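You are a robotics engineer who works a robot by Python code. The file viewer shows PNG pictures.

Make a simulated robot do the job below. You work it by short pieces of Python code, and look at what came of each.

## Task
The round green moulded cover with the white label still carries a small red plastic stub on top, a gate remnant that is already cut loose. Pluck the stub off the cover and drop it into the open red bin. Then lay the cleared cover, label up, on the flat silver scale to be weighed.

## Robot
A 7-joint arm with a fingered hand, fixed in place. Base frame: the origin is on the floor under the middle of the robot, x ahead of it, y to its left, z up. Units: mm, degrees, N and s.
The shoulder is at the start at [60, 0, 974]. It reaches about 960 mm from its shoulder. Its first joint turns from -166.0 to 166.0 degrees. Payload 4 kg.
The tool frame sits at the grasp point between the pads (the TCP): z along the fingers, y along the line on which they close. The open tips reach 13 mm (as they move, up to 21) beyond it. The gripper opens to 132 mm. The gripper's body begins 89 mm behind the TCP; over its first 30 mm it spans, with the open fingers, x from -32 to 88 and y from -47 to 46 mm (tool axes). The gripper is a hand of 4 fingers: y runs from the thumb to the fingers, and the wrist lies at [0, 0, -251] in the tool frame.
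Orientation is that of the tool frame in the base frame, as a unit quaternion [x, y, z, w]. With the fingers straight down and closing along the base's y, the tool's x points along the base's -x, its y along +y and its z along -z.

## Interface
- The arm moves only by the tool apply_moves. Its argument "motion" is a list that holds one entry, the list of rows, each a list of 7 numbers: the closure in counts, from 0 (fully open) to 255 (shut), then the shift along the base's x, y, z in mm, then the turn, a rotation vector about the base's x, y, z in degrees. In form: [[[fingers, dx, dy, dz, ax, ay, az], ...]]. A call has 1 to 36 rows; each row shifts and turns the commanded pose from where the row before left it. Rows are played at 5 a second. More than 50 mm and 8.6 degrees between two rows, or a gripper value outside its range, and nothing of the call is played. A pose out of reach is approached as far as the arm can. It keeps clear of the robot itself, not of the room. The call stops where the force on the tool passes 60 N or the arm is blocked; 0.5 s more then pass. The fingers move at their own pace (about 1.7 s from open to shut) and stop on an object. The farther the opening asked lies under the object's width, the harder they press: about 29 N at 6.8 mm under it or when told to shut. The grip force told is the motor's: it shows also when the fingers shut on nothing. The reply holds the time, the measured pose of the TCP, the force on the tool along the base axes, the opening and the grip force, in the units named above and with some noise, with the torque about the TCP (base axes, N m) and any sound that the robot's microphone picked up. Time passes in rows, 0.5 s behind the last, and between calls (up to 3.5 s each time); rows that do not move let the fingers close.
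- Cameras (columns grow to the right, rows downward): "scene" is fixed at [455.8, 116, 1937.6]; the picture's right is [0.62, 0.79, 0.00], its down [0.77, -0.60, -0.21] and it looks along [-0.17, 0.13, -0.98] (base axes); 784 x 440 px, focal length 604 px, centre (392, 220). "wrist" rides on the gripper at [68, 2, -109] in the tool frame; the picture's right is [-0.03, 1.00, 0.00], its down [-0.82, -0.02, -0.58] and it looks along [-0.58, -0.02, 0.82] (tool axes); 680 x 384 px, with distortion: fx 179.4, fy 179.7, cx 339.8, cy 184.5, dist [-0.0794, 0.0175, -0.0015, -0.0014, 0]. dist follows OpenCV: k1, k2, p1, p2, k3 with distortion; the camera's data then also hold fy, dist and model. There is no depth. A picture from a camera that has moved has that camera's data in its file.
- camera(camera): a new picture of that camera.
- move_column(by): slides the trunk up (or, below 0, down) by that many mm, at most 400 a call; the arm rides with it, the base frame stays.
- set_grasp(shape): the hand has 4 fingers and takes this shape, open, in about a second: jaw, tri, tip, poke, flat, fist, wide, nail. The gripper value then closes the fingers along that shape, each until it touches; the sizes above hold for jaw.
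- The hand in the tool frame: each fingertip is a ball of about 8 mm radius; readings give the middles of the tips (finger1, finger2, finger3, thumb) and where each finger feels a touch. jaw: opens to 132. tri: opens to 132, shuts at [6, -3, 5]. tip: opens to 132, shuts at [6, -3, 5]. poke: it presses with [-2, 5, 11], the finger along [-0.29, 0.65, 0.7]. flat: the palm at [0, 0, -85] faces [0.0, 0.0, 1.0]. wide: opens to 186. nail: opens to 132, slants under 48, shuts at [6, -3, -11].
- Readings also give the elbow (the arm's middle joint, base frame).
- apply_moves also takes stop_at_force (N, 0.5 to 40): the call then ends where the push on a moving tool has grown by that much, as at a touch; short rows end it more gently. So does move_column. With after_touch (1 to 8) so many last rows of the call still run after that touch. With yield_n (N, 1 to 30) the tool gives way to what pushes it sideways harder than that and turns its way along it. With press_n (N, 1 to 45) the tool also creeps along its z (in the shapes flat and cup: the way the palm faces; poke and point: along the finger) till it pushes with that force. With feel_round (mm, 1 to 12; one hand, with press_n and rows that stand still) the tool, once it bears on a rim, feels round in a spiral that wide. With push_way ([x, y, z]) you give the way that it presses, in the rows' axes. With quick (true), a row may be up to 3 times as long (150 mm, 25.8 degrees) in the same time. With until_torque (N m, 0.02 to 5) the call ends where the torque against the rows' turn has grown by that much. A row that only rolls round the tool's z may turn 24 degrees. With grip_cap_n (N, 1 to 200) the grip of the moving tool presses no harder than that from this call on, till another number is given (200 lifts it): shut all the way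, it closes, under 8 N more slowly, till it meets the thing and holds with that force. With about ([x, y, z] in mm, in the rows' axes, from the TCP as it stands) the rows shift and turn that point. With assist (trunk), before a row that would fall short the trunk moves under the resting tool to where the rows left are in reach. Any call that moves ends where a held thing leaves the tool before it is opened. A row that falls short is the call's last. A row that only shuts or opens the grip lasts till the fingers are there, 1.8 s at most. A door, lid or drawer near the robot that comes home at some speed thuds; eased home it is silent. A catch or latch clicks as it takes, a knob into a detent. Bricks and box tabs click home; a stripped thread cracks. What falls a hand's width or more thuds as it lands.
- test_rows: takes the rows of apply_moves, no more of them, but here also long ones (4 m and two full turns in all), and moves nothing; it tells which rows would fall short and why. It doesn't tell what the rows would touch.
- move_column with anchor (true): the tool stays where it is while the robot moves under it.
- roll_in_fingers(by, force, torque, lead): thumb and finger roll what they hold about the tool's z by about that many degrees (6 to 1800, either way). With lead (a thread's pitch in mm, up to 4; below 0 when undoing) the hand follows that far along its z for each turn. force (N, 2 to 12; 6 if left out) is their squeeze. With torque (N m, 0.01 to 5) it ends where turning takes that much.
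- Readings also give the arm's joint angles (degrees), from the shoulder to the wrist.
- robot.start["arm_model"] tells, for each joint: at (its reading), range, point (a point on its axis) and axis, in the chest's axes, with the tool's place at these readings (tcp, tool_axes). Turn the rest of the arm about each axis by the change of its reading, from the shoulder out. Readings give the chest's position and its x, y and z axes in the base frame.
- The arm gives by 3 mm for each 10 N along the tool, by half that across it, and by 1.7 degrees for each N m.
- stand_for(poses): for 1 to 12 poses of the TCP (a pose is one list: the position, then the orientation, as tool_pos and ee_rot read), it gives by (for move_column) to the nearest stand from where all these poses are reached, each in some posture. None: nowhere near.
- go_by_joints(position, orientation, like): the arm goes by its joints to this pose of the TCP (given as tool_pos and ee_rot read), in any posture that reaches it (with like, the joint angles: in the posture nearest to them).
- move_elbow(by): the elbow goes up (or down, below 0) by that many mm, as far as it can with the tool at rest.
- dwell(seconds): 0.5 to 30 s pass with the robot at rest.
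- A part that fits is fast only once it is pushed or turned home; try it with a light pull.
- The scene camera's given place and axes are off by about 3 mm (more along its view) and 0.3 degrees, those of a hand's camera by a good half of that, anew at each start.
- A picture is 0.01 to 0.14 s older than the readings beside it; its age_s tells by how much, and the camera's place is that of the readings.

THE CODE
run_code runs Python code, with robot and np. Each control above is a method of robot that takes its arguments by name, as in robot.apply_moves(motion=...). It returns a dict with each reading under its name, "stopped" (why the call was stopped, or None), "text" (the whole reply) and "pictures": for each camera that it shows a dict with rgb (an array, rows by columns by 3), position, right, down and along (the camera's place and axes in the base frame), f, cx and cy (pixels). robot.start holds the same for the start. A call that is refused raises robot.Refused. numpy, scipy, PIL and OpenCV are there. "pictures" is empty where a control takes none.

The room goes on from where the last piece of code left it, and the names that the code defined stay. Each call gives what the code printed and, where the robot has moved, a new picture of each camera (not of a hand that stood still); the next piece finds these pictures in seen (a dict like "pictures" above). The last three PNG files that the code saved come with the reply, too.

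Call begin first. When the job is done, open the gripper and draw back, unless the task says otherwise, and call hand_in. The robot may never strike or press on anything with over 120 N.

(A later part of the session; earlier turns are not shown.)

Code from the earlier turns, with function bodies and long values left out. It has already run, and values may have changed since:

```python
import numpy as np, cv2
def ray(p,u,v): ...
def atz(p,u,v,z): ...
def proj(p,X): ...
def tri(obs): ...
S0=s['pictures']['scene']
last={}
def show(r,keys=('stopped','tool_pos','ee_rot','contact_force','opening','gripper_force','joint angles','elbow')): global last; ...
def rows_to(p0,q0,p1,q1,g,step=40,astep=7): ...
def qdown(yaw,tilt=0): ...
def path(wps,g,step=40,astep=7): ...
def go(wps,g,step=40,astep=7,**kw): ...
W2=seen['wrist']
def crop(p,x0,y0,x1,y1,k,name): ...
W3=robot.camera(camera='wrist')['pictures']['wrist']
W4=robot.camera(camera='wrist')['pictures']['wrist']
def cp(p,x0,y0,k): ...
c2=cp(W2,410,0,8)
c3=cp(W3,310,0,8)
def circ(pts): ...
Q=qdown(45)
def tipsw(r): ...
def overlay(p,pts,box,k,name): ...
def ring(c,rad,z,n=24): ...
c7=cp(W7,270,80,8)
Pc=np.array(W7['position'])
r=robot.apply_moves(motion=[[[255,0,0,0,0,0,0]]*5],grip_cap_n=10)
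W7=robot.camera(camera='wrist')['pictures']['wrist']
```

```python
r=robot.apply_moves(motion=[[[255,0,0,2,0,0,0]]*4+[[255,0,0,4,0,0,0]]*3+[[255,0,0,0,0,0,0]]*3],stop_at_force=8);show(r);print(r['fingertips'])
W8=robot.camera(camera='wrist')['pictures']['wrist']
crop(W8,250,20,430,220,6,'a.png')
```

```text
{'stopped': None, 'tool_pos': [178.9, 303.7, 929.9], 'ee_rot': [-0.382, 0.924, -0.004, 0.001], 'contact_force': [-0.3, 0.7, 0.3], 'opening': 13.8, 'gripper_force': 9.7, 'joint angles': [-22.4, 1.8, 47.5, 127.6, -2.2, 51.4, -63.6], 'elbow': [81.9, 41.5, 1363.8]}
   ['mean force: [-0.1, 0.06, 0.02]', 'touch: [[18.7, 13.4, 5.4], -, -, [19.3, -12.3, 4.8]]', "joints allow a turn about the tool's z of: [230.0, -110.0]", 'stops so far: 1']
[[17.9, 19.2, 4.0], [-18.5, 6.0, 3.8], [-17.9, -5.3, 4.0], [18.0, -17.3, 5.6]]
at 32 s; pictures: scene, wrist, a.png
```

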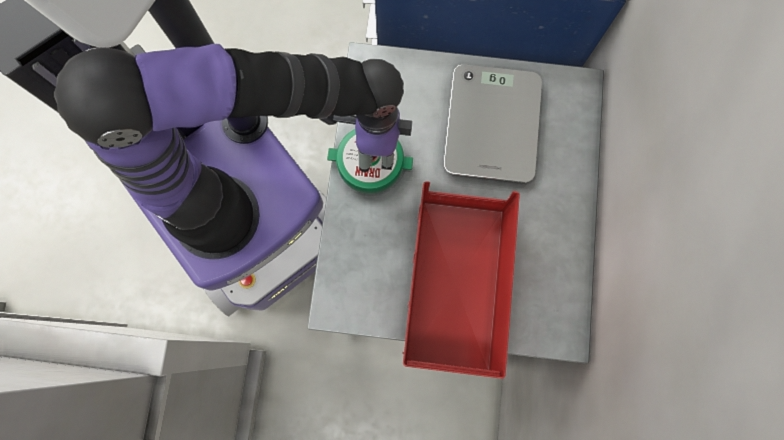

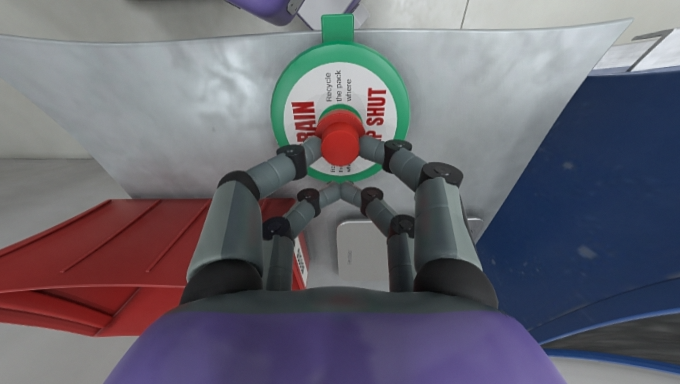

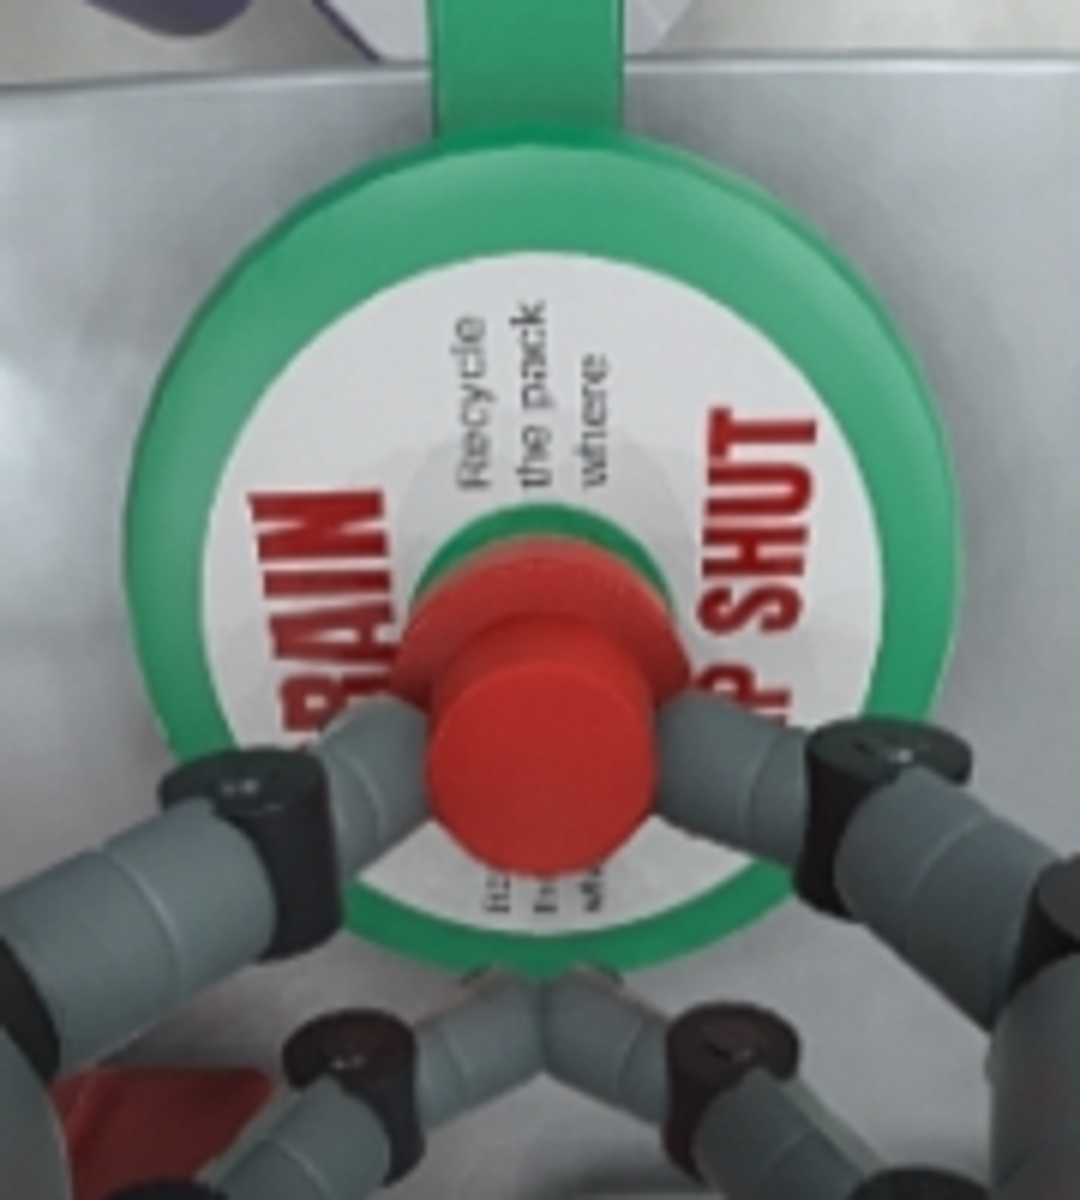

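```python
print(tri([(W2,221,129),(W3,115.5,172)]))
print(tri([(W2,258,215),(W3,178,244)]))
print(tri([(W2,423,212),(W3,333,245)]))
for z in (975,985):
    C=np.array([atz(W2,*a,z) for a in [(221,129),(258,215),(423,212),(449,125)]]);print(z,C,C.mean(0))
rows=path([([178,303,1050],Q),([300,280,1050],Q),([435,280,1050],Q),([435,280,915],Q)],255)
print(robot.test_rows(motion=[rows])['text'])
r=go([([178,303,1050],Q)],255,step=15)
```

```text
(array([490.6, 109.4, 972.8]), [0.9, 0.9])
(array([593.2, 222.9, 977.3]), [0.5, 0.5])
(array([388.1, 427.2, 977.4]), [0.6, 0.6])
975 [[489.6 110.8 975. ]
 [596.3 223.8 975. ]
 [388.9 430.9 975. ]
 [282.7 321.  975. ]] [439.4 271.6 975. ]
985 [[482.5 113.6 985. ]
 [584.5 221.6 985. ]
 [386.3 419.5 985. ]
 [284.8 314.5 985. ]] [434.6 267.3 985. ]
every row is in reach
fingertips at the last pose, as now bent (base frame): [[408.0, 280.0, 910.0], [443.0, 297.0, 911.0], [451.0, 289.0, 911.0], [434.0, 255.0, 910.0]]
{'stopped': None, 'tool_pos': [176.1, 303.6, 1048.9], 'ee_rot': [-0.381, 0.925, 0.0, 0.0], 'contact_force': [1.0, -0.1, 0.0], 'opening': 13.8, 'gripper_force': 10.5, 'joint angles': [-21.1, -8.8, 42.4, 113.3, 6.3, 73.3, -73.5], 'elbow': [24.8, 15.1, 1361.1]}
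   ['touch: [[19.0, 13.8, 5.1], -, -, [19.0, -11.4, 5.2]]', "joints allow a turn about the tool's z of: [140.0, -100.0]", 'stops so far: 1']
at 34 s; pictures: scene, wrist
```

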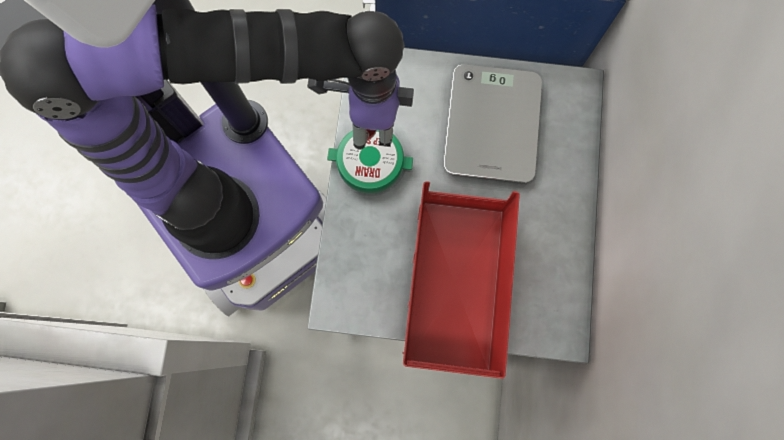

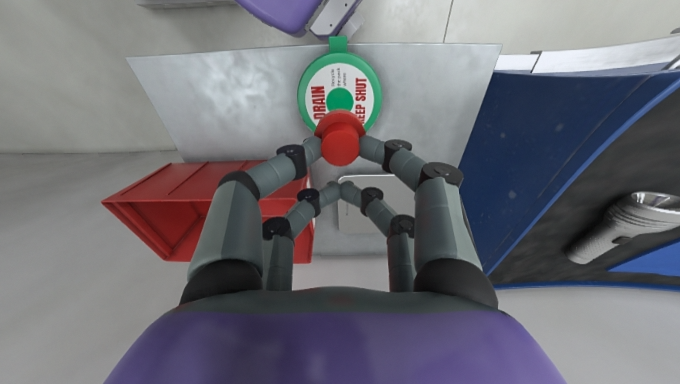

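```python
r=go([([435,285,1050],Q)],255,step=20)
W9=robot.camera(camera='wrist')['pictures']['wrist']
```

```text
{'stopped': None, 'tool_pos': [435.8, 284.2, 1051.3], 'ee_rot': [-0.382, 0.924, 0.003, 0.002], 'contact_force': [0.9, -0.3, 0.6], 'opening': 13.8, 'gripper_force': 9.9, 'joint angles': [-11.1, 18.7, 34.2, 86.2, -10.4, 78.0, -88.9], 'elbow': [200.6, 46.4, 1332.2]}
   ['touch: [[19.7, 14.0, 5.0], -, -, [19.4, -12.0, 4.9]]', "joints allow a turn about the tool's z of: [270.0, -120.0]", 'stops so far: 1']
at 37 s; pictures: scene, wrist
```

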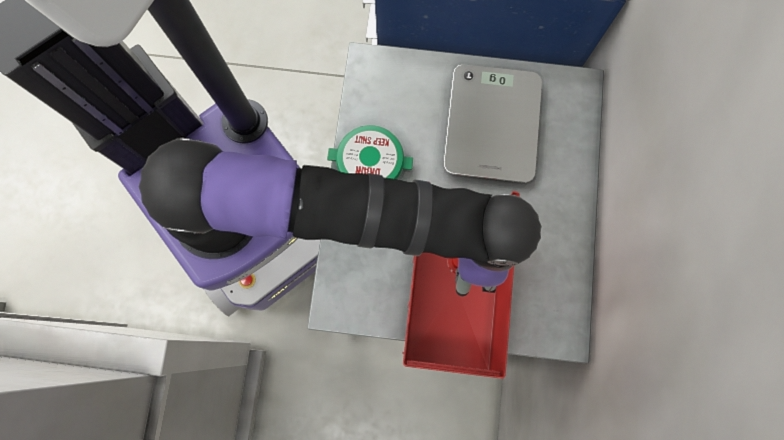

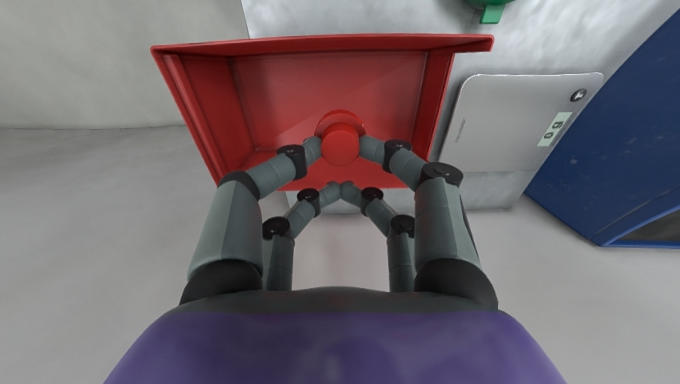

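```python
r=go([([437,286,915],Q)],255,step=12,stop_at_force=4)
```

```text
{'stopped': None, 'tool_pos': [437.3, 287.4, 915.2], 'ee_rot': [-0.385, 0.923, 0.001, -0.001], 'contact_force': [-0.2, 0.1, -0.2], 'opening': 13.8, 'gripper_force': 10.2, 'joint angles': [-13.1, 26.0, 31.8, 100.7, -15.6, 58.0, -84.6], 'elbow': [240.9, 65.4, 1312.5]}
   ['touch: [[19.4, 13.5, 4.8], -, -, [19.0, -12.0, 5.6]]', "joints allow a turn about the tool's z of: [320.0, -130.0]", 'stops so far: 1']
at 43 s; pictures: scene, wrist
```

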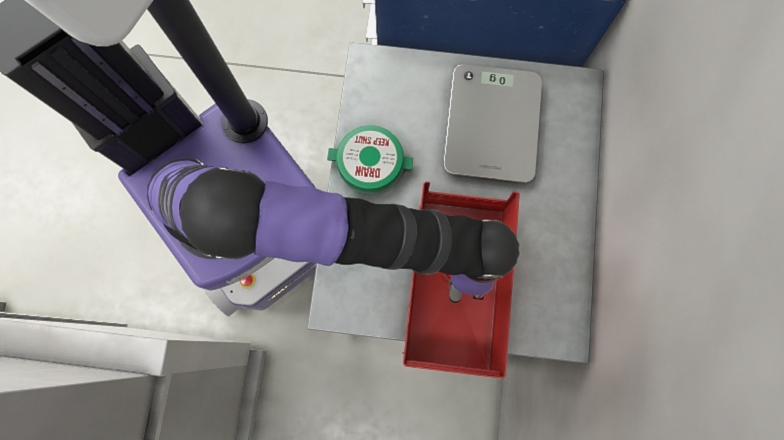

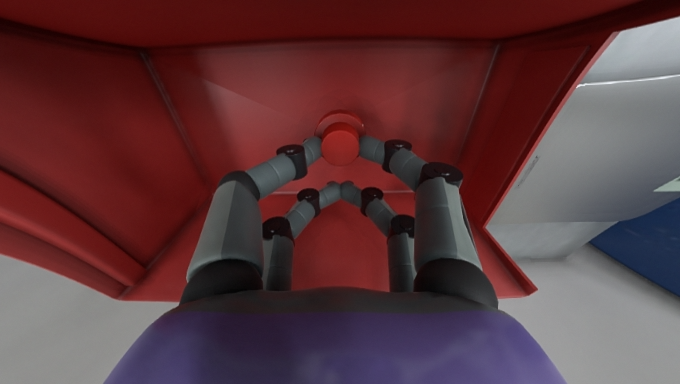

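```python
r=robot.apply_moves(motion=[[[150,0,0,0,0,0,0]]*4]);show(r)
Wd=robot.camera(camera='wrist')['pictures']['wrist']
crop(Wd,200,20,480,240,4,'a.png')
r=go([([437,286,1050],Q)],150,step=20)
```

```text
{'stopped': None, 'tool_pos': [437.3, 287.3, 915.1], 'ee_rot': [-0.385, 0.923, 0.001, -0.001], 'contact_force': [-0.2, -0.5, -0.3], 'opening': 55.1, 'gripper_force': 0.1, 'joint angles': [-13.0, 26.0, 31.8, 100.7, -15.6, 58.0, -84.6], 'elbow': [240.9, 65.4, 1312.5]}
   ['mean force: [-0.07, 0.18, 0.21]', "joints allow a turn about the tool's z of: [320.0, -130.0]", 'stops so far: 1']
{'stopped': None, 'tool_pos': [436.5, 286.2, 1049.1], 'ee_rot': [-0.383, 0.924, -0.002, -0.001], 'contact_force': [-0.5, 0.9, 0.3], 'opening': 55.1, 'gripper_force': 0.1, 'joint angles': [-11.5, 19.1, 34.1, 86.0, -11.0, 78.3, -88.5], 'elbow': [200.6, 52.9, 1330.1]}
   ["joints allow a turn about the tool's z of: [270.0, -120.0]", 'stops so far: 1']
at 47 s; pictures: scene, wrist, a.png
```

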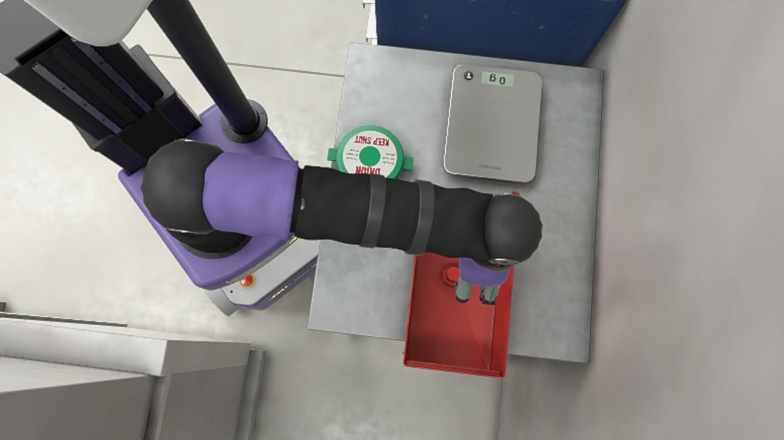

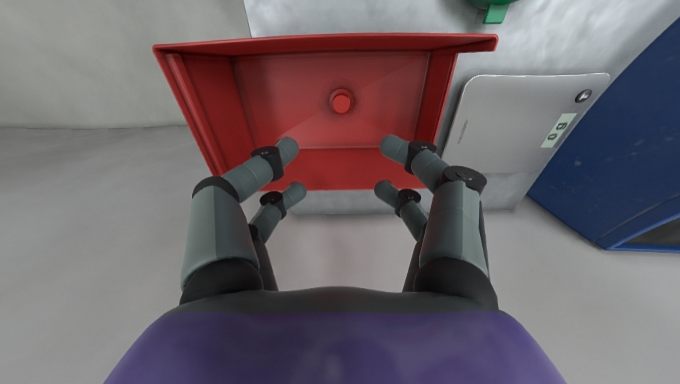

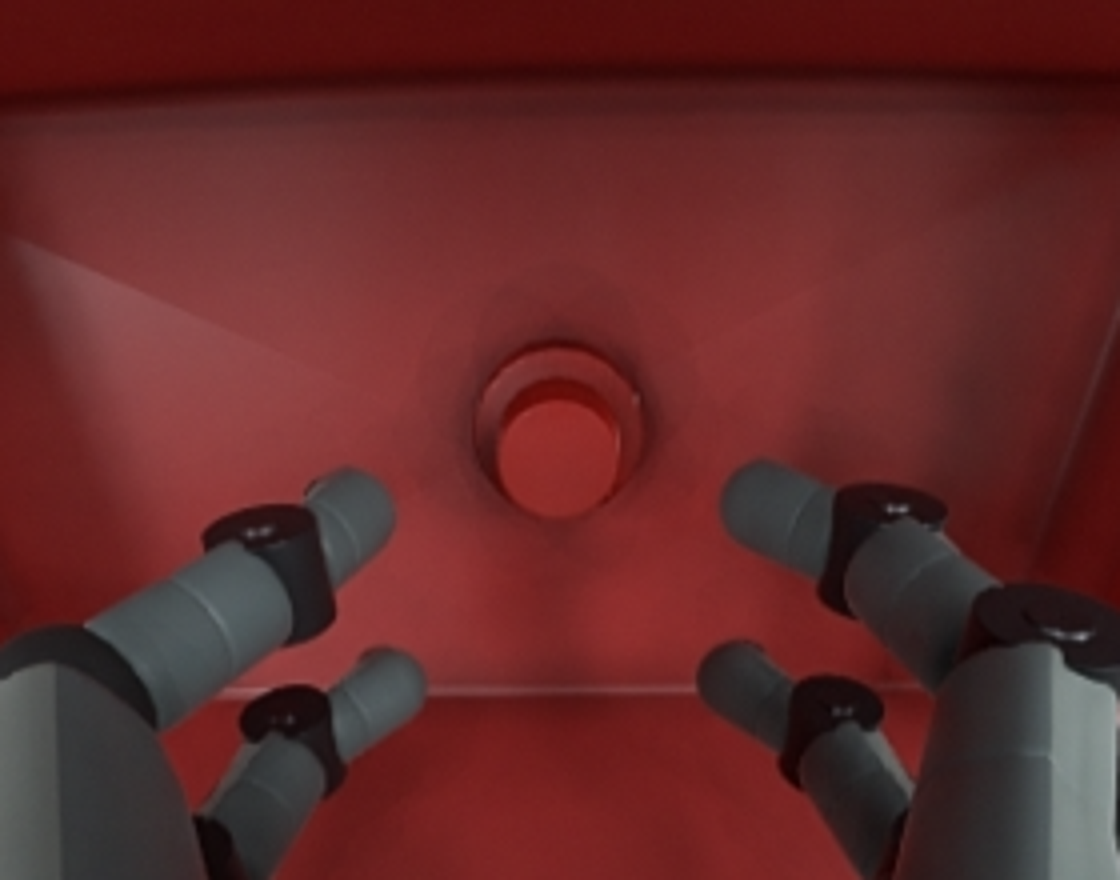

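```python
W10=seen['wrist']
crop(W9,430,60,620,190,6,'a.png')
c9=cp(W9,430,60,6)
c2b=cp(W2,420,110,8);c3b=cp(W3,340,135,8);c4b=cp(W4,300,190,7)
print('button',tri([(W9,578.5,96),c2b(880,228)]))
print('logo',tri([(W9,460,130),c3b(226,452),c4b(250,390)]))
def uv(P): P=np.asarray(P);return np.array([(P[...,0]+P[...,1])/2**.5,(P[...,1]-P[...,0])/2**.5]).T
for P in ([163.5,290.5,870],[240,520,885],[250,500,885],[260,490,885],[250,500,950]):
    print(P,robot.stand_for(poses=[[*P,*map(float,Q)]])['text'])
rows=path([([163.5,290.5,1030],Q),([163.5,290.5,865],Q),([163.5,290.5,920],Q),([250,500,920],Q),([250,500,880],Q)],0,step=50)
print(len(rows),robot.test_rows(motion=[rows])['text'])
```

```text
button (array([147.3, 542.8, 864.7]), [0.4, 0.4])
logo (array([313.2, 453.1, 866.9]), [1.0, 1.0, 0.1])
[163.5, 290.5, 870] by: 0.0
[240, 520, 885] by: 0.0
[250, 500, 885] by: 0.0
[260, 490, 885] by: 0.0
[250, 500, 950] by: 100.0
18 every row is in reach
fingertips at the last pose, as now bent (base frame): [[212.0, 512.0, 876.0], [238.0, 537.0, 876.0], [288.0, 487.0, 876.0], [263.0, 461.0, 876.0]]
at 47 s; pictures: scene, wrist, a.png
```

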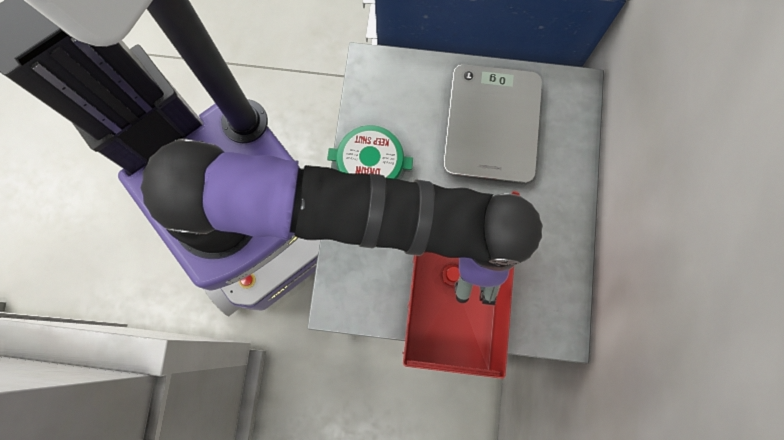

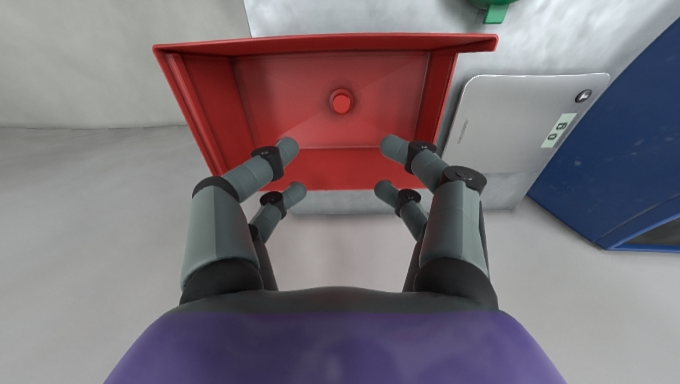

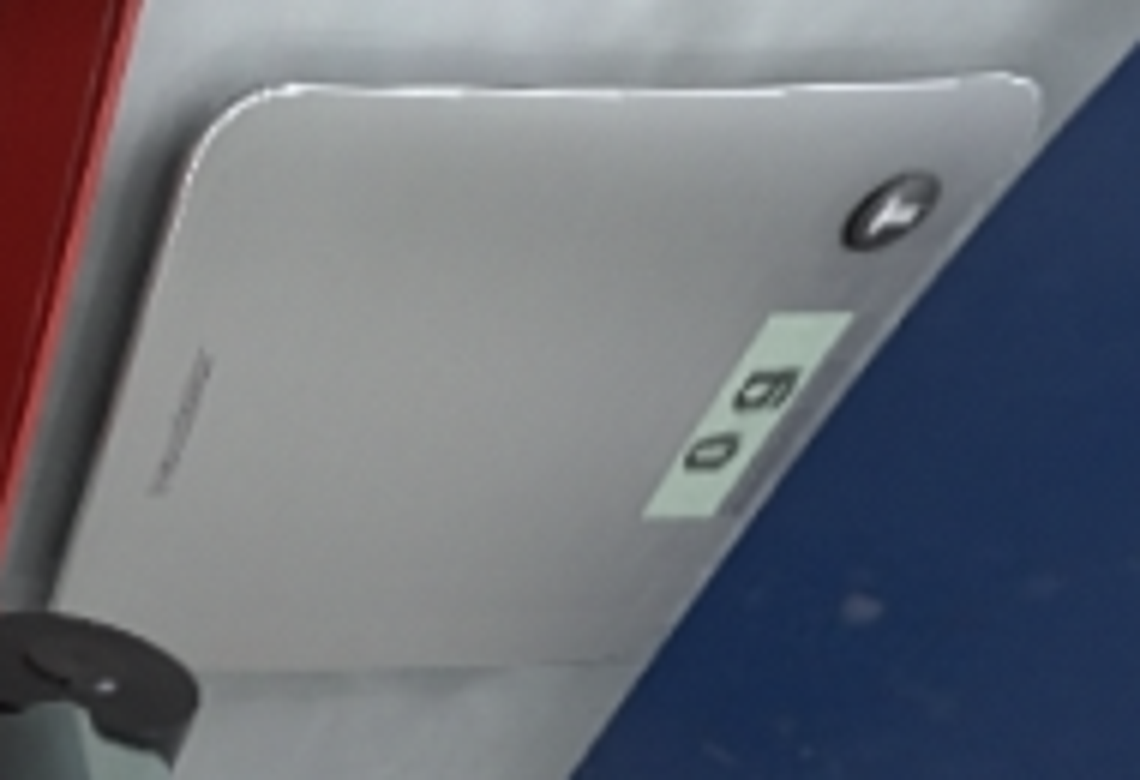

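```python
for n,a in dict(near=(600,97),near2=(350,92),front=(120,390),front2=(60,580),far=(400,668),back=(1040,110),disp1=(770,312),disp2=(642,519),button=(890,212)).items():
    P=atz(*c9(*a),866);print(n,P,uv(P))
print('bin',uv(np.array([[282.7,321,975],[388.1,427.2,977]])),'cover',uv(np.array([163.5,290.5,0])))
print('tableback',uv(np.array([-59,411.5,0])))
P=tri([(W9,601,245),(W2,557,253)]);print('cab',P,uv(P[0]))
P=tri([(W3,497,278),(W2,557,253)]);print('cab',P,uv(P[0]))
for a in [(427,183),(518,193),(425,192),(516,200)]:
    print(a,uv(atz(S0,*a,977)))
for a in [(445,176),(536,183),(543,70),(454,63)]:
    print(a,uv(atz(S0,*a,866)))
print(uv(atz(S0,469,76,866)),uv(atz(S0,369.8,156.5,883)))
```

```text
near [196.8 451.7 866. ] [458.5 180.3]
near2 [243.2 404.2 866. ] [457.8 113.9]
front [321.9 430.4 866. ] [532.   76.8]
front2 [364.2 471.7 866. ] [591.1  76.1]
far [295.8 589.5 866. ] [626.  207.7]
back [121.5 536.5 866. ] [465.3 293.5]
disp1 [175.7 546.6 866. ] [510.8 262.3]
disp2 [218.3 591.7 866. ] [572.7 264. ]
button [148.5 539.3 866. ] [486.3 276.3]
bin [[426.9  27.1]
 [576.5  27.6]] cover [321.   89.8]
tableback [249.3 332.7]
cab (array([223.2, 864.2, 952.6]), [0.9, 0.9]) [768.9 453.3]
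cab (array([227.1, 841. , 962.3]), [0.4, 0.4]) [755.3 434.1]
(427, 183) [429.1  37.6]
(518, 193) [579.4  38.5]
(425, 192) [427.4  22. ]
(516, 200) [577.   26.3]
(445, 176) [463.5  87. ]
(536, 183) [631.   93.7]
(543, 70) [628.9 320.1]
(454, 63) [457.8 314.2]
[489.  290.7] [322.3 102.3]
at 47 s; pictures: none, as the robot has not moved
```

```python
r=robot.set_grasp(shape='jaw');show(r)
r=go([([200,300,1040],Q),([164,291,990],Q),([164,291,920],Q)],0,step=25)
r=robot.dwell(seconds=0.5);show(r)
W11=robot.camera(camera='wrist')['pictures']['wrist']
cov=np.array([163.4,290.5,882.5])
overlay(W11,list(tipsw(r))+ring(cov,49.5,882.5)+ring(cov,61,878),(200,10,480,230),4,'a.png')
print(tipsw(r))
```

```text
{'stopped': None, 'tool_pos': [436.6, 286.2, 1048.8], 'ee_rot': [-0.383, 0.924, -0.002, -0.001], 'contact_force': [0.3, -0.1, 0.5], 'opening': 128.9, 'gripper_force': 0.1, 'joint angles': [-11.6, 19.1, 34.1, 86.0, -11.0, 78.3, -88.5], 'elbow': [200.6, 52.9, 1330.1]}
   ['stops so far: 1']
{'stopped': None, 'tool_pos': [163.5, 289.7, 920.9], 'ee_rot': [-0.383, 0.924, -0.002, -0.001], 'contact_force': [0.5, -0.4, 0.6], 'opening': 131.6, 'gripper_force': 0.0, 'joint angles': [-22.1, -0.1, 48.3, 131.7, 0.0, 48.5, -64.6], 'elbow': [71.6, 35.3, 1363.8]}
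   ["joints allow a turn about the tool's z of: [230.0, -100.0]", 'stops so far: 1']
{'stopped': None, 'tool_pos': [163.5, 289.6, 921.1], 'ee_rot': [-0.383, 0.924, -0.002, -0.001], 'contact_force': [0.6, -0.4, -0.3], 'opening': 131.6, 'gripper_force': 0.0, 'joint angles': [-22.0, -0.2, 48.3, 131.8, 0.1, 48.5, -64.7], 'elbow': [70.7, 34.4, 1364.0]}
   ['mean force: [0.32, -0.34, -0.3]', 'stops so far: 1']
[[ 98.4 328.7 914.4]
 [123.7 354.2 915.7]
 [228.1 250.6 916.4]
 [202.9 224.3 916.6]]
at 52 s; pictures: scene, wrist, a.png
```

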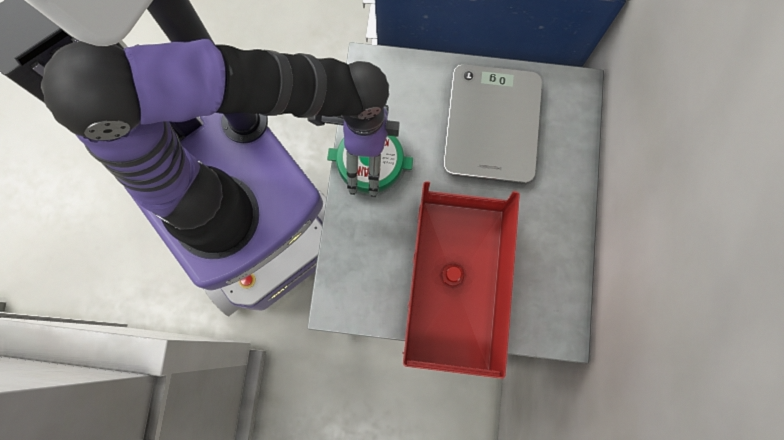

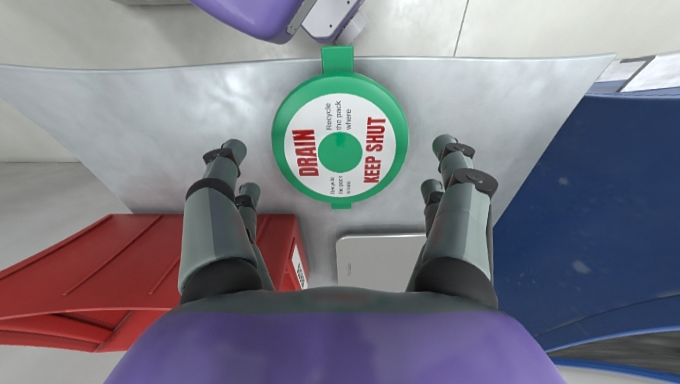

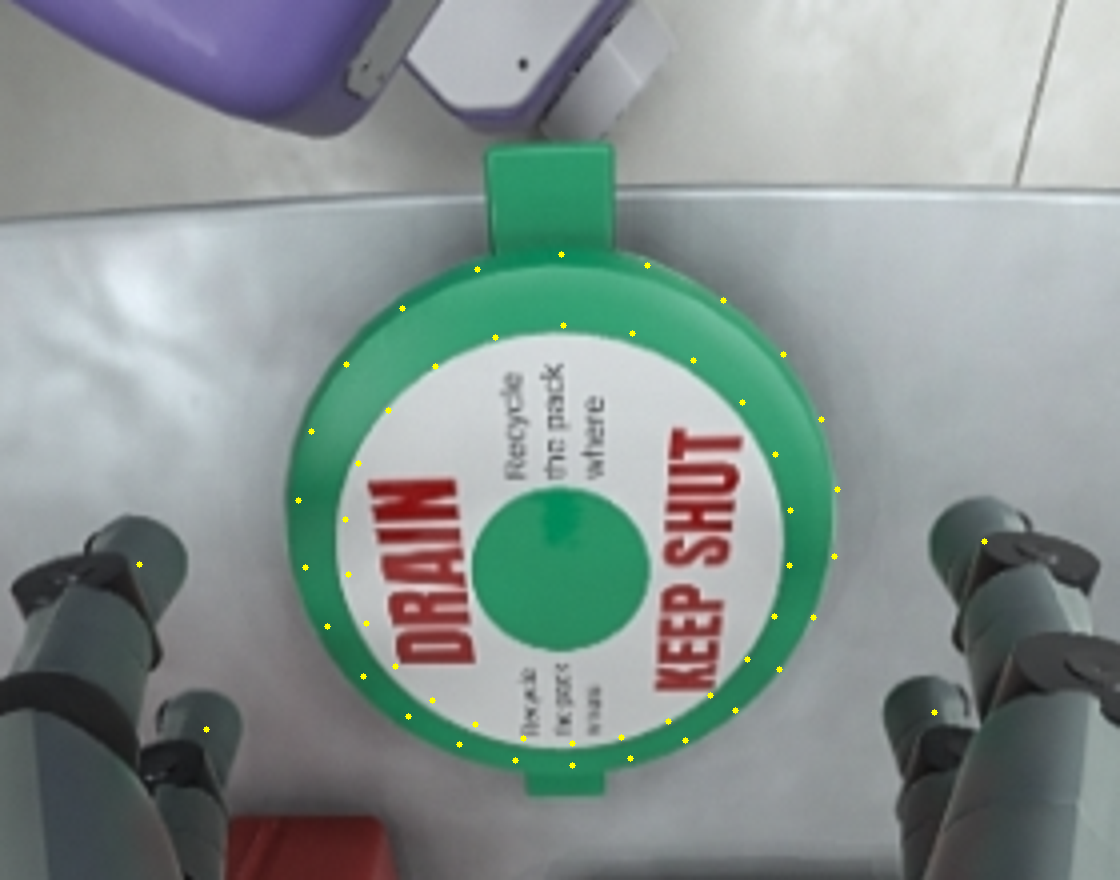

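```python
r=go([([165,290.5,871],Q)],0,step=8,stop_at_force=4)
r=robot.dwell(seconds=0.5);show(r)
W12=robot.camera(camera='wrist')['pictures']['wrist']
overlay(W12,list(tipsw(r))+ring(cov,49.5,882.5),(200,10,480,260),4,'a.png')
```

```text
{'stopped': None, 'tool_pos': [165.2, 290.4, 870.0], 'ee_rot': [-0.382, 0.924, 0.002, 0.001], 'contact_force': [0.6, -0.5, 0.1], 'opening': 131.6, 'gripper_force': 0.1, 'joint angles': [-25.4, 8.3, 47.5, 136.0, -9.7, 38.5, -54.8], 'elbow': [117.9, 57.5, 1354.0]}
   ["joints allow a turn about the tool's z of: [230.0, -180.0]", 'stops so far: 1']
{'stopped': None, 'tool_pos': [165.7, 290.2, 870.0], 'ee_rot': [-0.382, 0.924, 0.002, 0.001], 'contact_force': [-0.8, 0.8, -0.4], 'opening': 131.6, 'gripper_force': 0.3, 'joint angles': [-25.3, 8.3, 47.5, 136.0, -9.6, 38.5, -54.9], 'elbow': [120.8, 59.1, 1355.8]}
   ['mean force: [-0.22, 0.03, 0.0]', 'stops so far: 1']
at 55 s; pictures: scene, wrist, a.png
```

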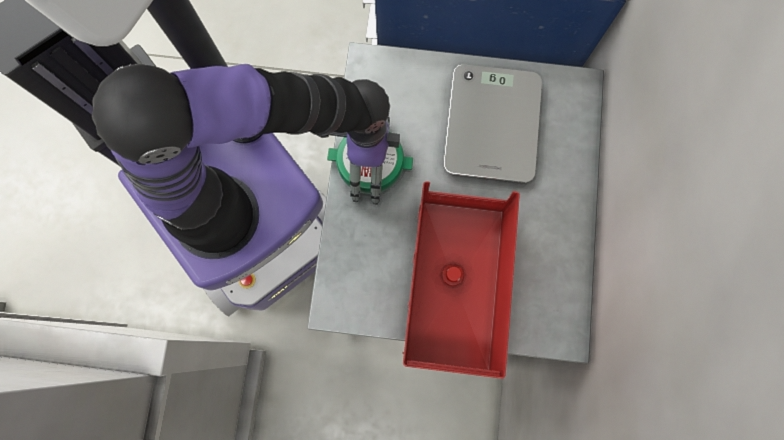

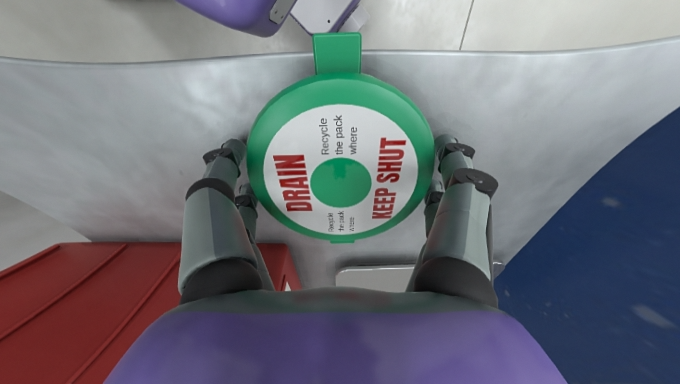

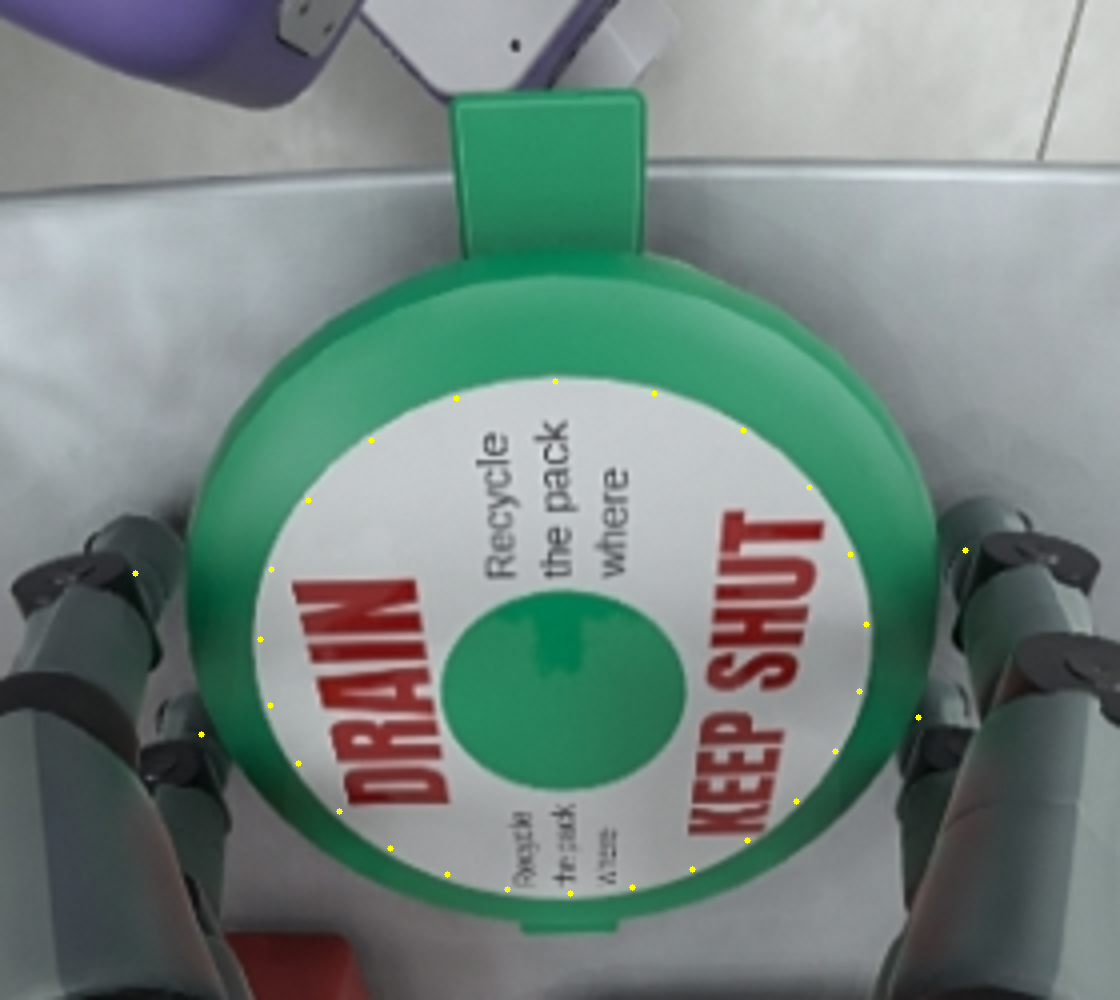

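```python
r=robot.apply_moves(motion=[[[15,0,0,0,0,0,0],[25,0,0,0,0,0,0],[35,0,0,0,0,0,0],[50,0,0,0,0,0,0]]+[[70,0,0,0,0,0,0]]*4],grip_cap_n=18);show(r);print(r['fingertips'])
```

```text
{'stopped': None, 'tool_pos': [165.0, 291.6, 869.0], 'ee_rot': [-0.382, 0.924, 0.003, 0.001], 'contact_force': [0.9, 0.4, 2.0], 'opening': 123.9, 'gripper_force': 17.9, 'joint angles': [-25.2, 8.1, 47.5, 136.1, -9.5, 38.4, -55.0], 'elbow': [119.1, 57.9, 1358.4]}
   ['mean force: [0.39, -0.2, 0.93]', 'touch: [[18.5, 59.8, 2.7], [-17.1, 58.8, -13.9], [-15.8, -59.9, 5.4], [17.5, -60.5, -0.9]]', "joints allow a turn about the tool's z of: [230.0, -180.0]", 'stops so far: 1']
[[18.1, 65.1, 6.1], [-18.3, 64.9, 7.4], [-18.0, -64.9, 7.7], [18.9, -65.6, 6.9]]
at 57 s; pictures: scene, wrist
```

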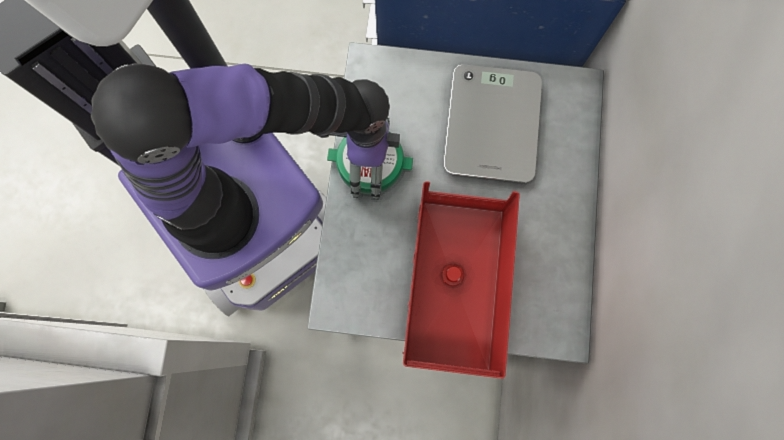

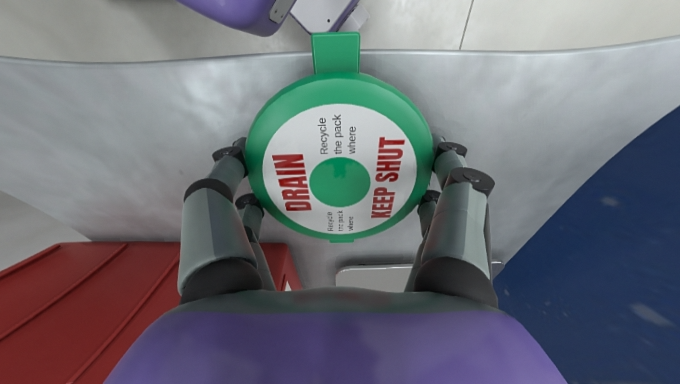

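```python
Wg=seen['wrist']
r=robot.apply_moves(motion=[[[70,0,0,3,0,0,0]]*3+[[70,0,0,4,0,0,0]]*4+[[70,0,0,0,0,0,0]]*4]);show(r);print(r['fingertips'],r['wrist_torque'])
```

```text
{'stopped': None, 'tool_pos': [164.8, 291.8, 895.0], 'ee_rot': [-0.382, 0.924, 0.002, 0.001], 'contact_force': [0.8, -0.3, -1.1], 'opening': 124.1, 'gripper_force': 17.7, 'joint angles': [-23.1, 3.9, 48.5, 134.0, -4.1, 43.2, -60.5], 'elbow': [95.2, 45.3, 1360.4]}
   ['mean force: [-0.03, 0.03, -1.0]', 'touch: [[18.3, 60.5, 2.1], [-17.5, 58.6, -14.4], [-16.0, -59.8, 5.2], [17.9, -59.8, -0.9]]', "joints allow a turn about the tool's z of: [230.0, -190.0]", 'stops so far: 1']
[[18.1, 65.1, 6.1], [-18.3, 64.9, 7.4], [-18.4, -64.6, 8.0], [18.9, -65.6, 6.9]] [0.01, 0.0, 0.0]
at 60 s; pictures: scene, wrist
```

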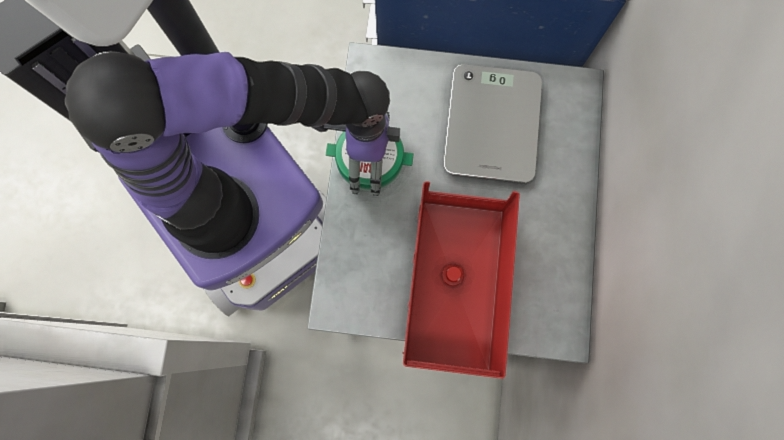

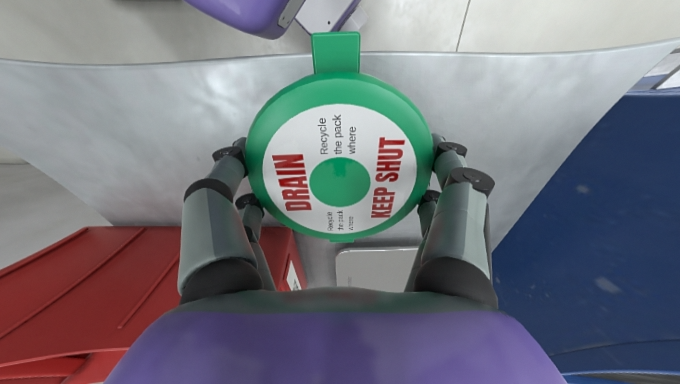

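```python
wps=[([165,292,930],Q),([145,375,930],Q),([251.7,514.8,930],Q)]
rows=path(wps+[([251.7,514.8,880],Q)],70,step=15)
t=robot.test_rows(motion=[rows])['text'];print(len(rows),t)
if t.startswith('every row'):
    r=go(wps,70,step=15)
    r=robot.dwell(seconds=1);show(r)
```

```text
25 every row is in reach
fingertips at the last pose, as now bent (base frame): [[193.0, 547.0, 874.0], [219.0, 572.0, 873.0], [311.0, 481.0, 872.0], [286.0, 454.0, 873.0]]
{'stopped': None, 'tool_pos': [252.6, 513.1, 929.8], 'ee_rot': [-0.382, 0.924, 0.002, 0.001], 'contact_force': [0.3, 0.0, -1.1], 'opening': 123.1, 'gripper_force': 18.1, 'joint angles': [-43.0, 38.8, 42.6, 81.7, -26.8, 69.6, -46.4], 'elbow': [229.1, 193.7, 1264.5]}
   ['touch: [[19.0, 60.2, 2.8], [-15.9, 60.3, 4.0], [-16.0, -58.6, 4.9], [17.9, -60.5, -0.7]]', "joints allow a turn about the tool's z of: [270.0, -140.0]", 'stops so far: 1']
{'stopped': None, 'tool_pos': [253.5, 514.7, 930.1], 'ee_rot': [-0.382, 0.924, 0.002, 0.001], 'contact_force': [-0.2, 0.3, -1.1], 'opening': 123.1, 'gripper_force': 18.4, 'joint angles': [-43.0, 38.8, 42.6, 81.8, -26.9, 69.4, -46.4], 'elbow': [229.1, 193.7, 1264.5]}
   ['mean force: [0.15, 0.32, -0.78]', 'touch: [[18.5, 61.3, 2.2], [-15.3, 59.8, 3.8], [-15.6, -58.6, 5.7], [18.1, -60.2, -0.8]]', 'stops so far: 1']
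at 66 s; pictures: scene, wrist
```

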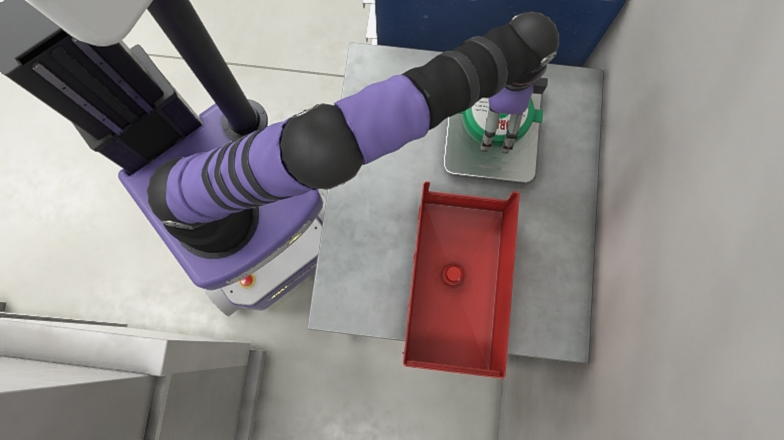

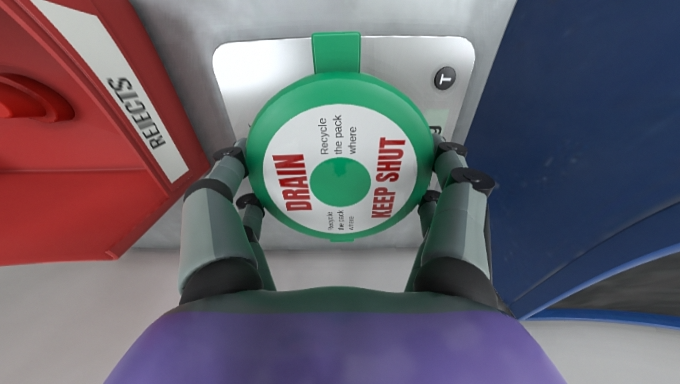

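```python
W13=seen['wrist']
for n,a in dict(near=(290,38.5),near2=(400,35.5),left=(217,85),right=(473,70),button=(445,78),far=(380,248)).items():
    P=atz(W13,*a,866);print(n,P,uv(P))
print('tcp',uv(np.array(last['tool_pos'])))
print(tri([(W13,445,78),(W9,578.5,96)]))
r=go([([252,514.5,897],Q)],70,step=8,stop_at_force=3)
r=robot.apply_moves(motion=[[[70,0,0,-1,0,0,0]]*20],stop_at_force=2.5);show(r)
r=robot.dwell(seconds=1);show(r)
```

```text
near [217.5 427.4 866. ] [456.  148.4]
near2 [157.4 487.3 866. ] [455.9 233.3]
left [287.7 398.5 866. ] [485.2  78.3]
right [126.3 550.7 866. ] [478.7 300.1]
button [147.2 538.9 866. ] [485.1 276.9]
far [337.5 683.7 866. ] [722.1 244.7]
tcp [543.2 184.7]
(array([149. , 538.7, 868.4]), [1.3, 1.3])
{'stopped': None, 'tool_pos': [250.7, 514.3, 897.6], 'ee_rot': [-0.382, 0.924, 0.002, 0.001], 'contact_force': [0.1, 0.1, -0.9], 'opening': 123.2, 'gripper_force': 17.8, 'joint angles': [-43.5, 40.5, 41.5, 84.6, -28.2, 65.2, -45.1], 'elbow': [231.7, 197.1, 1257.7]}
   ['touch: [[17.8, 61.1, 1.8], [-16.4, 60.1, 4.7], [-15.8, -60.3, 5.3], [17.6, -59.8, -1.5]]', "joints allow a turn about the tool's z of: [270.0, -150.0]", 'stops so far: 1']
{'stopped': "stopped in row 12: the force on the tool changed by as much as was asked; the commanded pose now lies on the row's line, as far along as the tool got", 'tool_pos': [251.1, 513.7, 887.9], 'ee_rot': [-0.382, 0.924, 0.002, 0.001], 'contact_force': [-0.4, 0.0, -0.5], 'opening': 123.8, 'gripper_force': 18.0, 'joint angles': [-43.7, 41.1, 41.1, 85.3, -28.7, 64.1, -44.7], 'elbow': [234.4, 199.1, 1252.0]}
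   ['touch: [[17.5, 60.7, 1.7], [-16.0, 60.4, 4.4], [-16.0, -60.6, 5.1], [17.8, -59.0, -14.2]]', "joints allow a turn about the tool's z of: [270.0, -150.0]", 'stops so far: 1', "stopped in row 12: the force on the tool changed by as much as was asked; the commanded pose now lies on the row's line, as far along as the tool got"]
{'stopped': None, 'tool_pos': [251.1, 513.8, 887.9], 'ee_rot': [-0.382, 0.924, 0.002, 0.001], 'contact_force': [0.0, 0.4, -0.4], 'opening': 123.9, 'gripper_force': 17.9, 'joint angles': [-43.7, 41.1, 41.1, 85.3, -28.7, 64.1, -44.7], 'elbow': [234.4, 199.1, 1252.0]}
   ['mean force: [-0.09, -0.06, -0.05]', 'touch: [[18.1, 60.3, 2.3], [-16.5, 59.3, 4.6], [-16.6, -60.8, 4.7], [18.3, -59.5, -15.4]]', 'stops so far: 1']
at 71 s; pictures: scene, wrist
```

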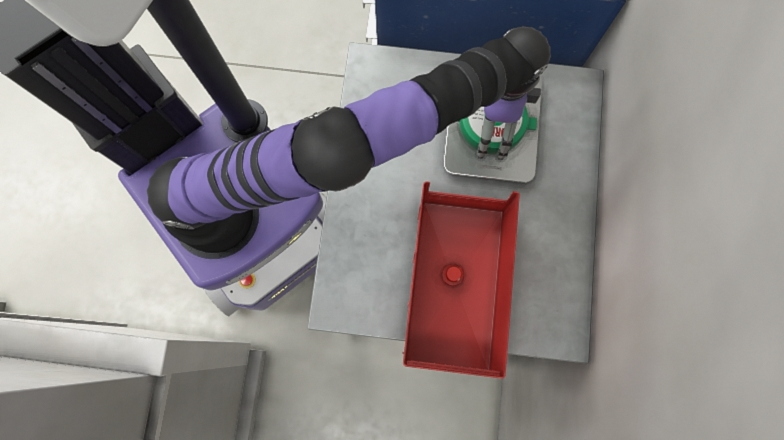

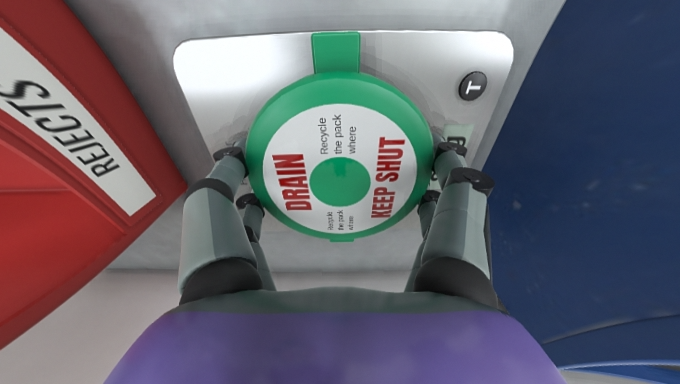

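```python
r=robot.apply_moves(motion=[[[20,0,0,0,0,0,0],[10,0,0,0,0,0,0],[0,0,0,0,0,0,0],[0,0,0,0,0,0,0],[0,0,0,0,0,0,0]]]);show(r)
if r['opening']>130:
    r=robot.apply_moves(motion=[[[0,0,0,5,0,0,0]]*8+[[0,0,0,15,0,0,0]]*4],stop_at_force=5);show(r)
```

```text
{'stopped': None, 'tool_pos': [251.2, 513.9, 887.7], 'ee_rot': [-0.382, 0.924, 0.001, 0.001], 'contact_force': [-0.4, 0.0, 0.5], 'opening': 129.8, 'gripper_force': 0.0, 'joint angles': [-43.7, 41.2, 41.0, 85.2, -28.7, 64.2, -44.8], 'elbow': [234.6, 202.9, 1254.6]}
   ['mean force: [-0.32, 0.18, 0.23]', 'touch: [[16.7, 59.0, -14.6], [-16.9, 59.3, -13.8], [-16.6, -59.1, -14.7], [16.4, -60.7, -13.7]]', "joints allow a turn about the tool's z of: [270.0, -150.0]", 'stops so far: 1']
at 73 s; pictures: scene, wrist
```

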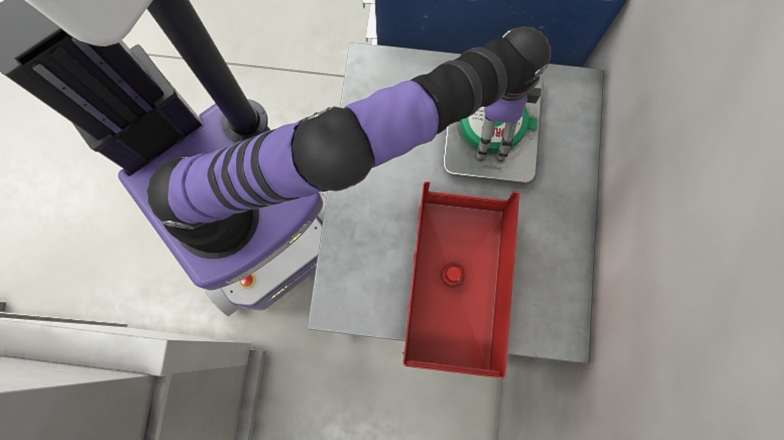

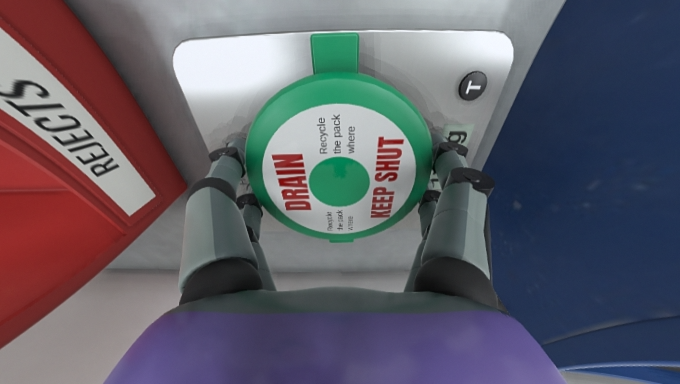

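```python
print(last['fingertips'])
r=robot.apply_moves(motion=[[[0,0,0,0,0,0,0]]*5]);show(r);print(r['fingertips'])
```

```text
[[18.2, 68.2, 7.1], [-17.8, 68.6, 7.9], [-18.5, -68.0, 7.3], [18.4, -71.0, 6.6]]
{'stopped': None, 'tool_pos': [251.2, 513.9, 888.4], 'ee_rot': [-0.382, 0.924, 0.002, 0.001], 'contact_force': [0.6, -0.6, 1.8], 'opening': 131.8, 'gripper_force': 0.0, 'joint angles': [-43.7, 41.2, 41.1, 85.2, -28.6, 64.2, -44.8], 'elbow': [234.6, 202.9, 1254.6]}
   ['mean force: [0.03, 0.09, 1.8]', 'touch: [[17.0, 58.9, -12.9], [-16.7, 57.9, -13.2], [-17.2, -58.5, -12.9], [17.4, -60.2, -12.9]]', "joints allow a turn about the tool's z of: [270.0, -150.0]", 'stops so far: 1']
[[18.1, 68.6, 8.1], [-17.8, 68.6, 7.9], [-17.9, -68.1, 8.1], [18.6, -70.8, 7.3]]
at 75 s; pictures: scene, wrist
```

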